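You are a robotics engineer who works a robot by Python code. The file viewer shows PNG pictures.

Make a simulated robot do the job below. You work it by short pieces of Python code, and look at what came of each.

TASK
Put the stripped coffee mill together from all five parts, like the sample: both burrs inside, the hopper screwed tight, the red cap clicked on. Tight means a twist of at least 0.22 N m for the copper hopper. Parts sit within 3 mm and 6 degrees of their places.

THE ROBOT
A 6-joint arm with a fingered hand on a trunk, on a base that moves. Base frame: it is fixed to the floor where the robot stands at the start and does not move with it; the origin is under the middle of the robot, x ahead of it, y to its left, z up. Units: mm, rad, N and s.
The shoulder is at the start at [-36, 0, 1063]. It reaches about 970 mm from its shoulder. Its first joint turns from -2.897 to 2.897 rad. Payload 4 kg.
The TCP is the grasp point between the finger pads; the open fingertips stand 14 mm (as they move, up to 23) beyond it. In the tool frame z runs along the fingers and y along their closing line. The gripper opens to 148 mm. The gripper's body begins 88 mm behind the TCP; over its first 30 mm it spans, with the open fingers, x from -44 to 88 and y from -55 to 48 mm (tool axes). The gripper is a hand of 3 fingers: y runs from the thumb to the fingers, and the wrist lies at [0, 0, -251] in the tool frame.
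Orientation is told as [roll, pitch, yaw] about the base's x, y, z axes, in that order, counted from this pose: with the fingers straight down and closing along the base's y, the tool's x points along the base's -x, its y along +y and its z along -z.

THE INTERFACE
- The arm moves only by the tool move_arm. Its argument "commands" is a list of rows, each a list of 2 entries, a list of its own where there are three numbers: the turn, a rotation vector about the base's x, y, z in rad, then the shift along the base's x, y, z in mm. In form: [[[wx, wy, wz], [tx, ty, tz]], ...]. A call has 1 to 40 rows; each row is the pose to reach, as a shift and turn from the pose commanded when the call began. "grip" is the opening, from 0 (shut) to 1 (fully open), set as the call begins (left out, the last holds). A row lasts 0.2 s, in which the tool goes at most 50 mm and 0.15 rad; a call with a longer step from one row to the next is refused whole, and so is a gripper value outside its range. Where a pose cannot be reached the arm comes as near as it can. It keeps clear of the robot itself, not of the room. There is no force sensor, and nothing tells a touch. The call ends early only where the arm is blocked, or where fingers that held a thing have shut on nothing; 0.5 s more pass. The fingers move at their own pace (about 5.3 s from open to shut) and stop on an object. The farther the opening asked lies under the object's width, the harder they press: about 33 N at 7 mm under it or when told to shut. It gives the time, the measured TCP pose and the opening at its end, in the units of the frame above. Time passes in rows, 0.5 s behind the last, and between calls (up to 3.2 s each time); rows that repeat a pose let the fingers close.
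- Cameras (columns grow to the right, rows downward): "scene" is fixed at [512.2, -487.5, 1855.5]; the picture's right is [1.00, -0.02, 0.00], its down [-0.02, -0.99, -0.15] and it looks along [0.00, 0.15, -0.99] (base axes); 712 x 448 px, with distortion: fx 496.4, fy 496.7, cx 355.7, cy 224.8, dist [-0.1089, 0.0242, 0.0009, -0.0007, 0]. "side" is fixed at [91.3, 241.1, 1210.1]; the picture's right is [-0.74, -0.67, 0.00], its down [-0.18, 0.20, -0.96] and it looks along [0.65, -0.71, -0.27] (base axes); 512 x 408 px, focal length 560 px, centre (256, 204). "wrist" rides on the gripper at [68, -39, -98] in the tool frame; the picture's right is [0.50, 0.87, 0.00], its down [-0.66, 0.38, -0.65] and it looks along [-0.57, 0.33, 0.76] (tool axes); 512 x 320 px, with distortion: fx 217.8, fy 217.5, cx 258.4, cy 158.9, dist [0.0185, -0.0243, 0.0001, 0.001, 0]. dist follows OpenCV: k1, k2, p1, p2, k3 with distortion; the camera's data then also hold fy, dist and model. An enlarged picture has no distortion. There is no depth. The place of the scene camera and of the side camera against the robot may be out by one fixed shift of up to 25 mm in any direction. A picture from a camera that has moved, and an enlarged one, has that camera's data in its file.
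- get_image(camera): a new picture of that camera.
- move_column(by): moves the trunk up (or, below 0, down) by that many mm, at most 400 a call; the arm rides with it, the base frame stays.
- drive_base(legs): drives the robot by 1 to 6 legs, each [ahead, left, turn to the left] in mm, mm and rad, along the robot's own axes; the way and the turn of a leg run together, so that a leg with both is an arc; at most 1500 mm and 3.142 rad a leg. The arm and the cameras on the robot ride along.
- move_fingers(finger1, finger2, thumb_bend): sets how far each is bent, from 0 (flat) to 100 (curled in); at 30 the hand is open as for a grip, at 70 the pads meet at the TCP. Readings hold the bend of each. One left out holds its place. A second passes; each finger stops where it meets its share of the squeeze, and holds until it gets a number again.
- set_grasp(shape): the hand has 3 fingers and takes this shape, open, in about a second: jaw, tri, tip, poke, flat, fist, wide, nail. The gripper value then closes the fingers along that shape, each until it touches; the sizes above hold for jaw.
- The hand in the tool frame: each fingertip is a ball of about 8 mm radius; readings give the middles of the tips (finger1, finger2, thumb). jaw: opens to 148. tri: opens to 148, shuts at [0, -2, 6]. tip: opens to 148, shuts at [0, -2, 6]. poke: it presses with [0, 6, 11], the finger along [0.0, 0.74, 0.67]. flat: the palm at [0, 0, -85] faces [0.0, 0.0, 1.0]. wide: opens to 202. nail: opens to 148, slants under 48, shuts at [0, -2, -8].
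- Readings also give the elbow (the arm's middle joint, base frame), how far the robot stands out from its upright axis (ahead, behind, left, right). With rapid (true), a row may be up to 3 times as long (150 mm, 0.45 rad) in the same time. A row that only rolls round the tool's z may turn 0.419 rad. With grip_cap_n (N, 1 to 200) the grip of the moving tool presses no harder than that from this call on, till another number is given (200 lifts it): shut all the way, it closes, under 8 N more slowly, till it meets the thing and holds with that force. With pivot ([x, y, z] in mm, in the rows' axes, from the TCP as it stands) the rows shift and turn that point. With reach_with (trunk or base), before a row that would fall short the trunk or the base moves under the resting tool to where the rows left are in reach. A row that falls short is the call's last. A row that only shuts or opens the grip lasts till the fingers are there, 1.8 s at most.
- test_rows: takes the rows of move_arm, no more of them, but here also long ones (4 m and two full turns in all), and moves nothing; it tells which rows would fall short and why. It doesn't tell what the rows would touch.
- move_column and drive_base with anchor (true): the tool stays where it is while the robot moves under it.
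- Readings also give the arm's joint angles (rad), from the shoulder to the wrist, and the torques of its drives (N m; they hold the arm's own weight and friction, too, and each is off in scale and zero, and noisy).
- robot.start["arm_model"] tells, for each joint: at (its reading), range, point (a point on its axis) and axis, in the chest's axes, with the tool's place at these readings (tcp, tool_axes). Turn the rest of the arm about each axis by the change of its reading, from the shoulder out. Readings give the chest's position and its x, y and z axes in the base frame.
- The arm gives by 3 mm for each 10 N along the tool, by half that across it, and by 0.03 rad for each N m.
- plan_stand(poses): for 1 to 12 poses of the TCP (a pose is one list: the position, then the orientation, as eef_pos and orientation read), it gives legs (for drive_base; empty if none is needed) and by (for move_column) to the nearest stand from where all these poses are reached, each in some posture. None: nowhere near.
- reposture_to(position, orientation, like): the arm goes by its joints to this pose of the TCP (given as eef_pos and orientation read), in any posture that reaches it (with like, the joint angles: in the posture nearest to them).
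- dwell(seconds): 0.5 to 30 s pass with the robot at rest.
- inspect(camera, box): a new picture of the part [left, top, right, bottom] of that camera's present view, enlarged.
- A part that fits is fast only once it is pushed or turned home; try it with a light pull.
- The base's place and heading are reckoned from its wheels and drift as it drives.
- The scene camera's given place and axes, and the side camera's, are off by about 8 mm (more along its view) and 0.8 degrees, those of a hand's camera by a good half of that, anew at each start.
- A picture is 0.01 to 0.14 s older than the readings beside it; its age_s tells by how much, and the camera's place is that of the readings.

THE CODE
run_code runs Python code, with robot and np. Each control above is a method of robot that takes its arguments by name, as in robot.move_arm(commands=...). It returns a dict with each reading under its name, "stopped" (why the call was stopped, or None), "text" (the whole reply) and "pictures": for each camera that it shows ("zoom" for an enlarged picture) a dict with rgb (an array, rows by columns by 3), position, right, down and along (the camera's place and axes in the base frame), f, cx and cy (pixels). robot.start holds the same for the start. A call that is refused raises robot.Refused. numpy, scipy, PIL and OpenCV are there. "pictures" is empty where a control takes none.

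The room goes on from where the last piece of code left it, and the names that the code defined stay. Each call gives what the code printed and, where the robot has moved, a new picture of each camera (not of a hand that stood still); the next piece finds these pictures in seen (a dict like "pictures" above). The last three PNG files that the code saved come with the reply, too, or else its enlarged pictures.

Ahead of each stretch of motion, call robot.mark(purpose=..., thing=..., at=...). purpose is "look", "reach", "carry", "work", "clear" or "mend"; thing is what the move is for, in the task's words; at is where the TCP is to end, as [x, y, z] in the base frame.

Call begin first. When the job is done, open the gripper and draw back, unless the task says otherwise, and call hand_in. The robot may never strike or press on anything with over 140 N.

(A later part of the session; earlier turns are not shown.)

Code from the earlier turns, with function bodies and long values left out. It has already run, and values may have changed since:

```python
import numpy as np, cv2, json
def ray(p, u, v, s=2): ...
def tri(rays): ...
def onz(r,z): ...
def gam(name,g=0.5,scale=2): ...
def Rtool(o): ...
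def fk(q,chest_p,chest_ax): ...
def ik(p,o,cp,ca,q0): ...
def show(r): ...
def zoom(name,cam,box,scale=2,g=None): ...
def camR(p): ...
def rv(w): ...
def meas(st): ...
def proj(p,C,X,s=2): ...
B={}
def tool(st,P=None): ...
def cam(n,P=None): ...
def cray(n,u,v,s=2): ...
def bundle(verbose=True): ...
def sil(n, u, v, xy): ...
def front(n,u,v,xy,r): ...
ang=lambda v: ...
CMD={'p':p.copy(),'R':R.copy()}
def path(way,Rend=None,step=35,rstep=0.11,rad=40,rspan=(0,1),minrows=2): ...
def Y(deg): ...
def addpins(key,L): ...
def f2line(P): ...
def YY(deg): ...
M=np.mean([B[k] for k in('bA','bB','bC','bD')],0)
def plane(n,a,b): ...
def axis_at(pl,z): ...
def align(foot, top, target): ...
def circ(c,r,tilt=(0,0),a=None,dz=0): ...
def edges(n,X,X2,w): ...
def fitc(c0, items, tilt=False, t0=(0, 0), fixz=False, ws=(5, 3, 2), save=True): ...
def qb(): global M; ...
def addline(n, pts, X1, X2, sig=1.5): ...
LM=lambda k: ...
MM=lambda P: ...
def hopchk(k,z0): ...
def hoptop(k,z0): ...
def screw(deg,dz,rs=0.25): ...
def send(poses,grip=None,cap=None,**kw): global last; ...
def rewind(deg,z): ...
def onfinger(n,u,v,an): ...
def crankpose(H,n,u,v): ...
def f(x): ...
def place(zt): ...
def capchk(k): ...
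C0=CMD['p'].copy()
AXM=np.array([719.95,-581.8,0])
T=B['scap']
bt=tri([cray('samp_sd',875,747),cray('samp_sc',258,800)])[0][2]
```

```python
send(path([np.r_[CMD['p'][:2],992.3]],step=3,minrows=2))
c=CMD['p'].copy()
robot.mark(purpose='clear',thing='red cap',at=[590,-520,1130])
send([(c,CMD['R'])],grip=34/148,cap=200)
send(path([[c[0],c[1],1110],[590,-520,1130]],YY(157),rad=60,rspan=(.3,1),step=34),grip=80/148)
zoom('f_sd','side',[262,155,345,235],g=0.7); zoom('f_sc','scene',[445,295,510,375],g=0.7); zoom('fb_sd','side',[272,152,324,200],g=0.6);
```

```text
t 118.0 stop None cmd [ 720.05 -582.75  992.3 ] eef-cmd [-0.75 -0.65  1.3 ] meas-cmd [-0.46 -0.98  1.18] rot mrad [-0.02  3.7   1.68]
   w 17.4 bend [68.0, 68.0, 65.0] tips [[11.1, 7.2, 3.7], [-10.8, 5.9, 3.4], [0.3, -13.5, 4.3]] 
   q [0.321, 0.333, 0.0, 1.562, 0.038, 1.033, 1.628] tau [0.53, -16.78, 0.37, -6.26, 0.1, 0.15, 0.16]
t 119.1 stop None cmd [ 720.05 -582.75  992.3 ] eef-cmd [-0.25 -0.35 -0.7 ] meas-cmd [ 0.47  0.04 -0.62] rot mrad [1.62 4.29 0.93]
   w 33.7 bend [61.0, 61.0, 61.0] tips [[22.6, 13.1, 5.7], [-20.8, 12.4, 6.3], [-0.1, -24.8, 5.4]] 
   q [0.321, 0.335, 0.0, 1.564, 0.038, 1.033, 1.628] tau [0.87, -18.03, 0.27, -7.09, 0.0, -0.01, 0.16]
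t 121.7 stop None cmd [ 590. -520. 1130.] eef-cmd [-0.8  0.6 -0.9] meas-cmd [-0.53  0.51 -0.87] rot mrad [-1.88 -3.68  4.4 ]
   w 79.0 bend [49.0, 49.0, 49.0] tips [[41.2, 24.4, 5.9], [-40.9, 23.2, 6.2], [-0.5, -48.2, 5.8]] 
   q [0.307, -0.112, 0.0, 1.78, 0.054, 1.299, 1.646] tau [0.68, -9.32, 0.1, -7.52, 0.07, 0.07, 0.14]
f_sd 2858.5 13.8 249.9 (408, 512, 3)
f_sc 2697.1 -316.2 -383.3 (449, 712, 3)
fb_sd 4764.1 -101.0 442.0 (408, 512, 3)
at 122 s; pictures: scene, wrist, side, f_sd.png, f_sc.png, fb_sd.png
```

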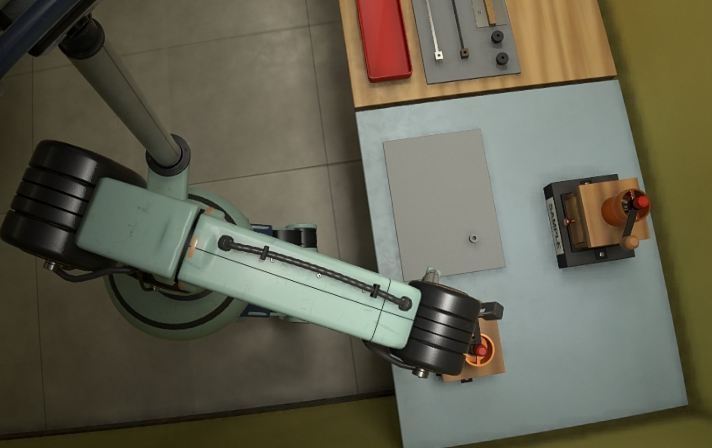

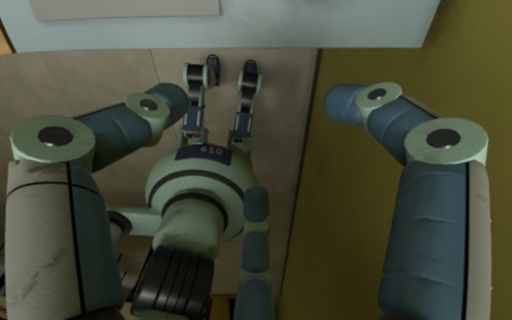

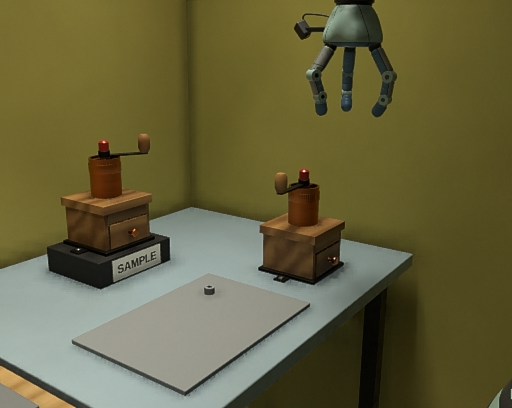

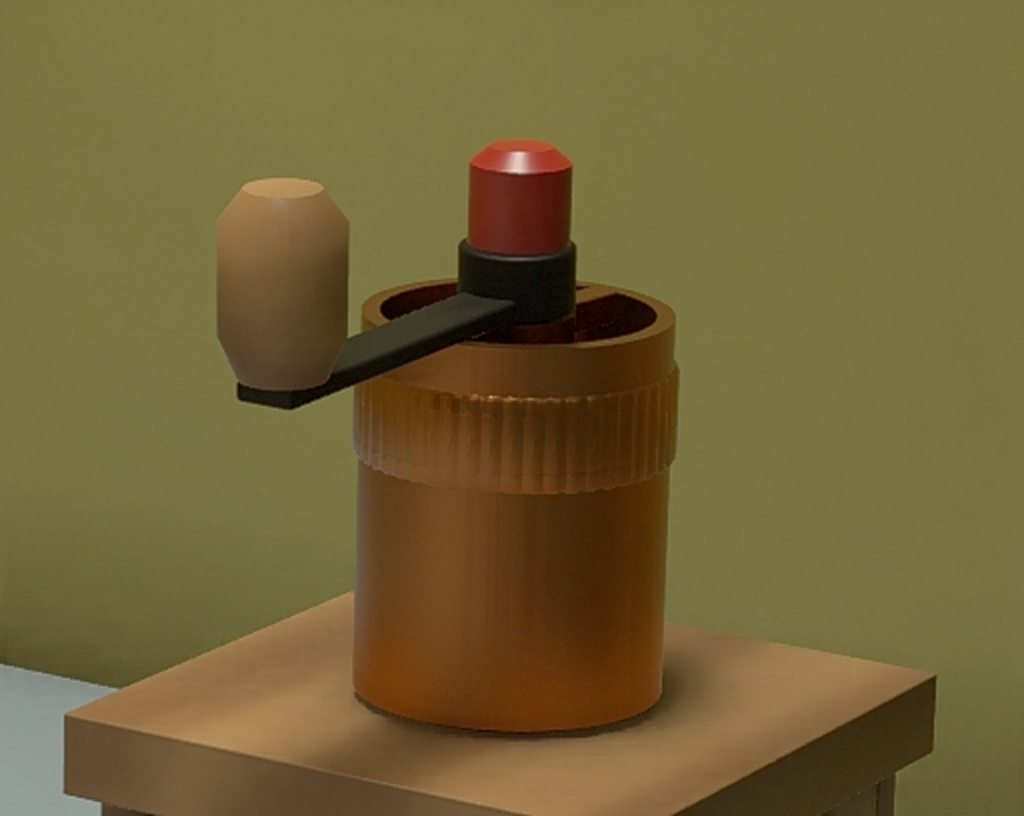

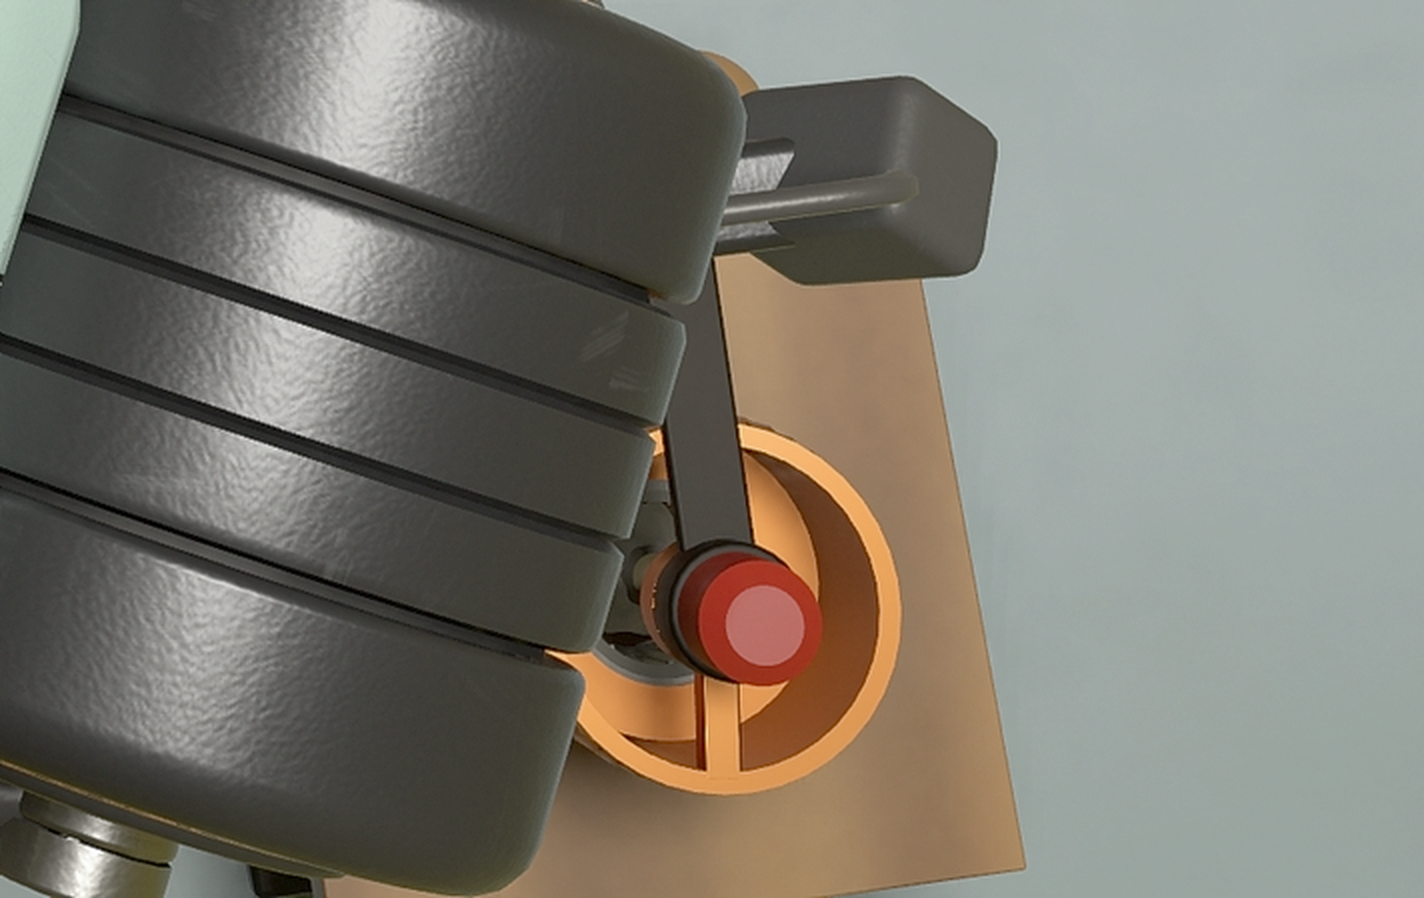

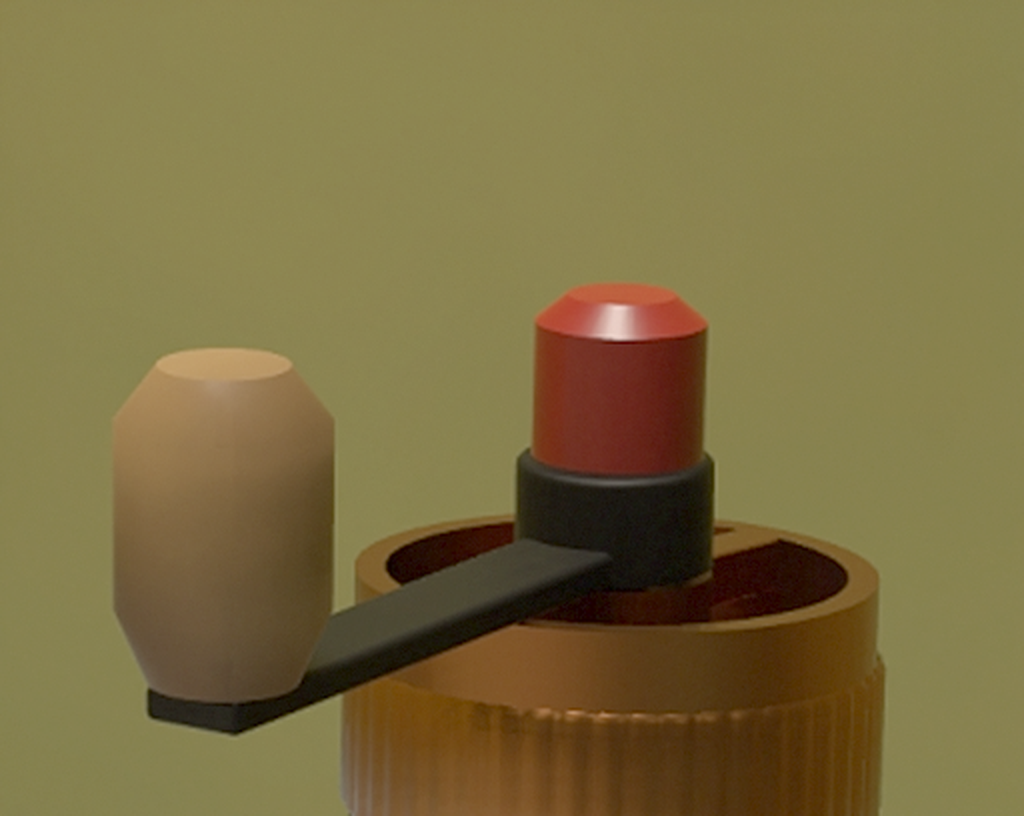

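```python
X,e=tri([cray('fb_sd',623,294),cray('f_sc',764,626)]);print('cap top rel',X-M,e,'sample',B['scap'][2]-bt)
print('crank dir, tilt',crankpose(np.array([X[0],X[1],X[2]-18.4]),'fb_sd',224,364))
print('hopper top rel',front('fb_sd',618,632,M,29)-M[2])
```

```text
cap top rel [ -0.05   0.37 105.41] [0. 0.] sample 105.16633544895092
crank dir, tilt (np.float64(95.23934967526468), np.float64(-1.9744791837489346))
hopper top rel 74.11720185979107
at 122 s; pictures: none, as the robot has not moved
```

Request:
hand_in()

```text
Handed in.
```

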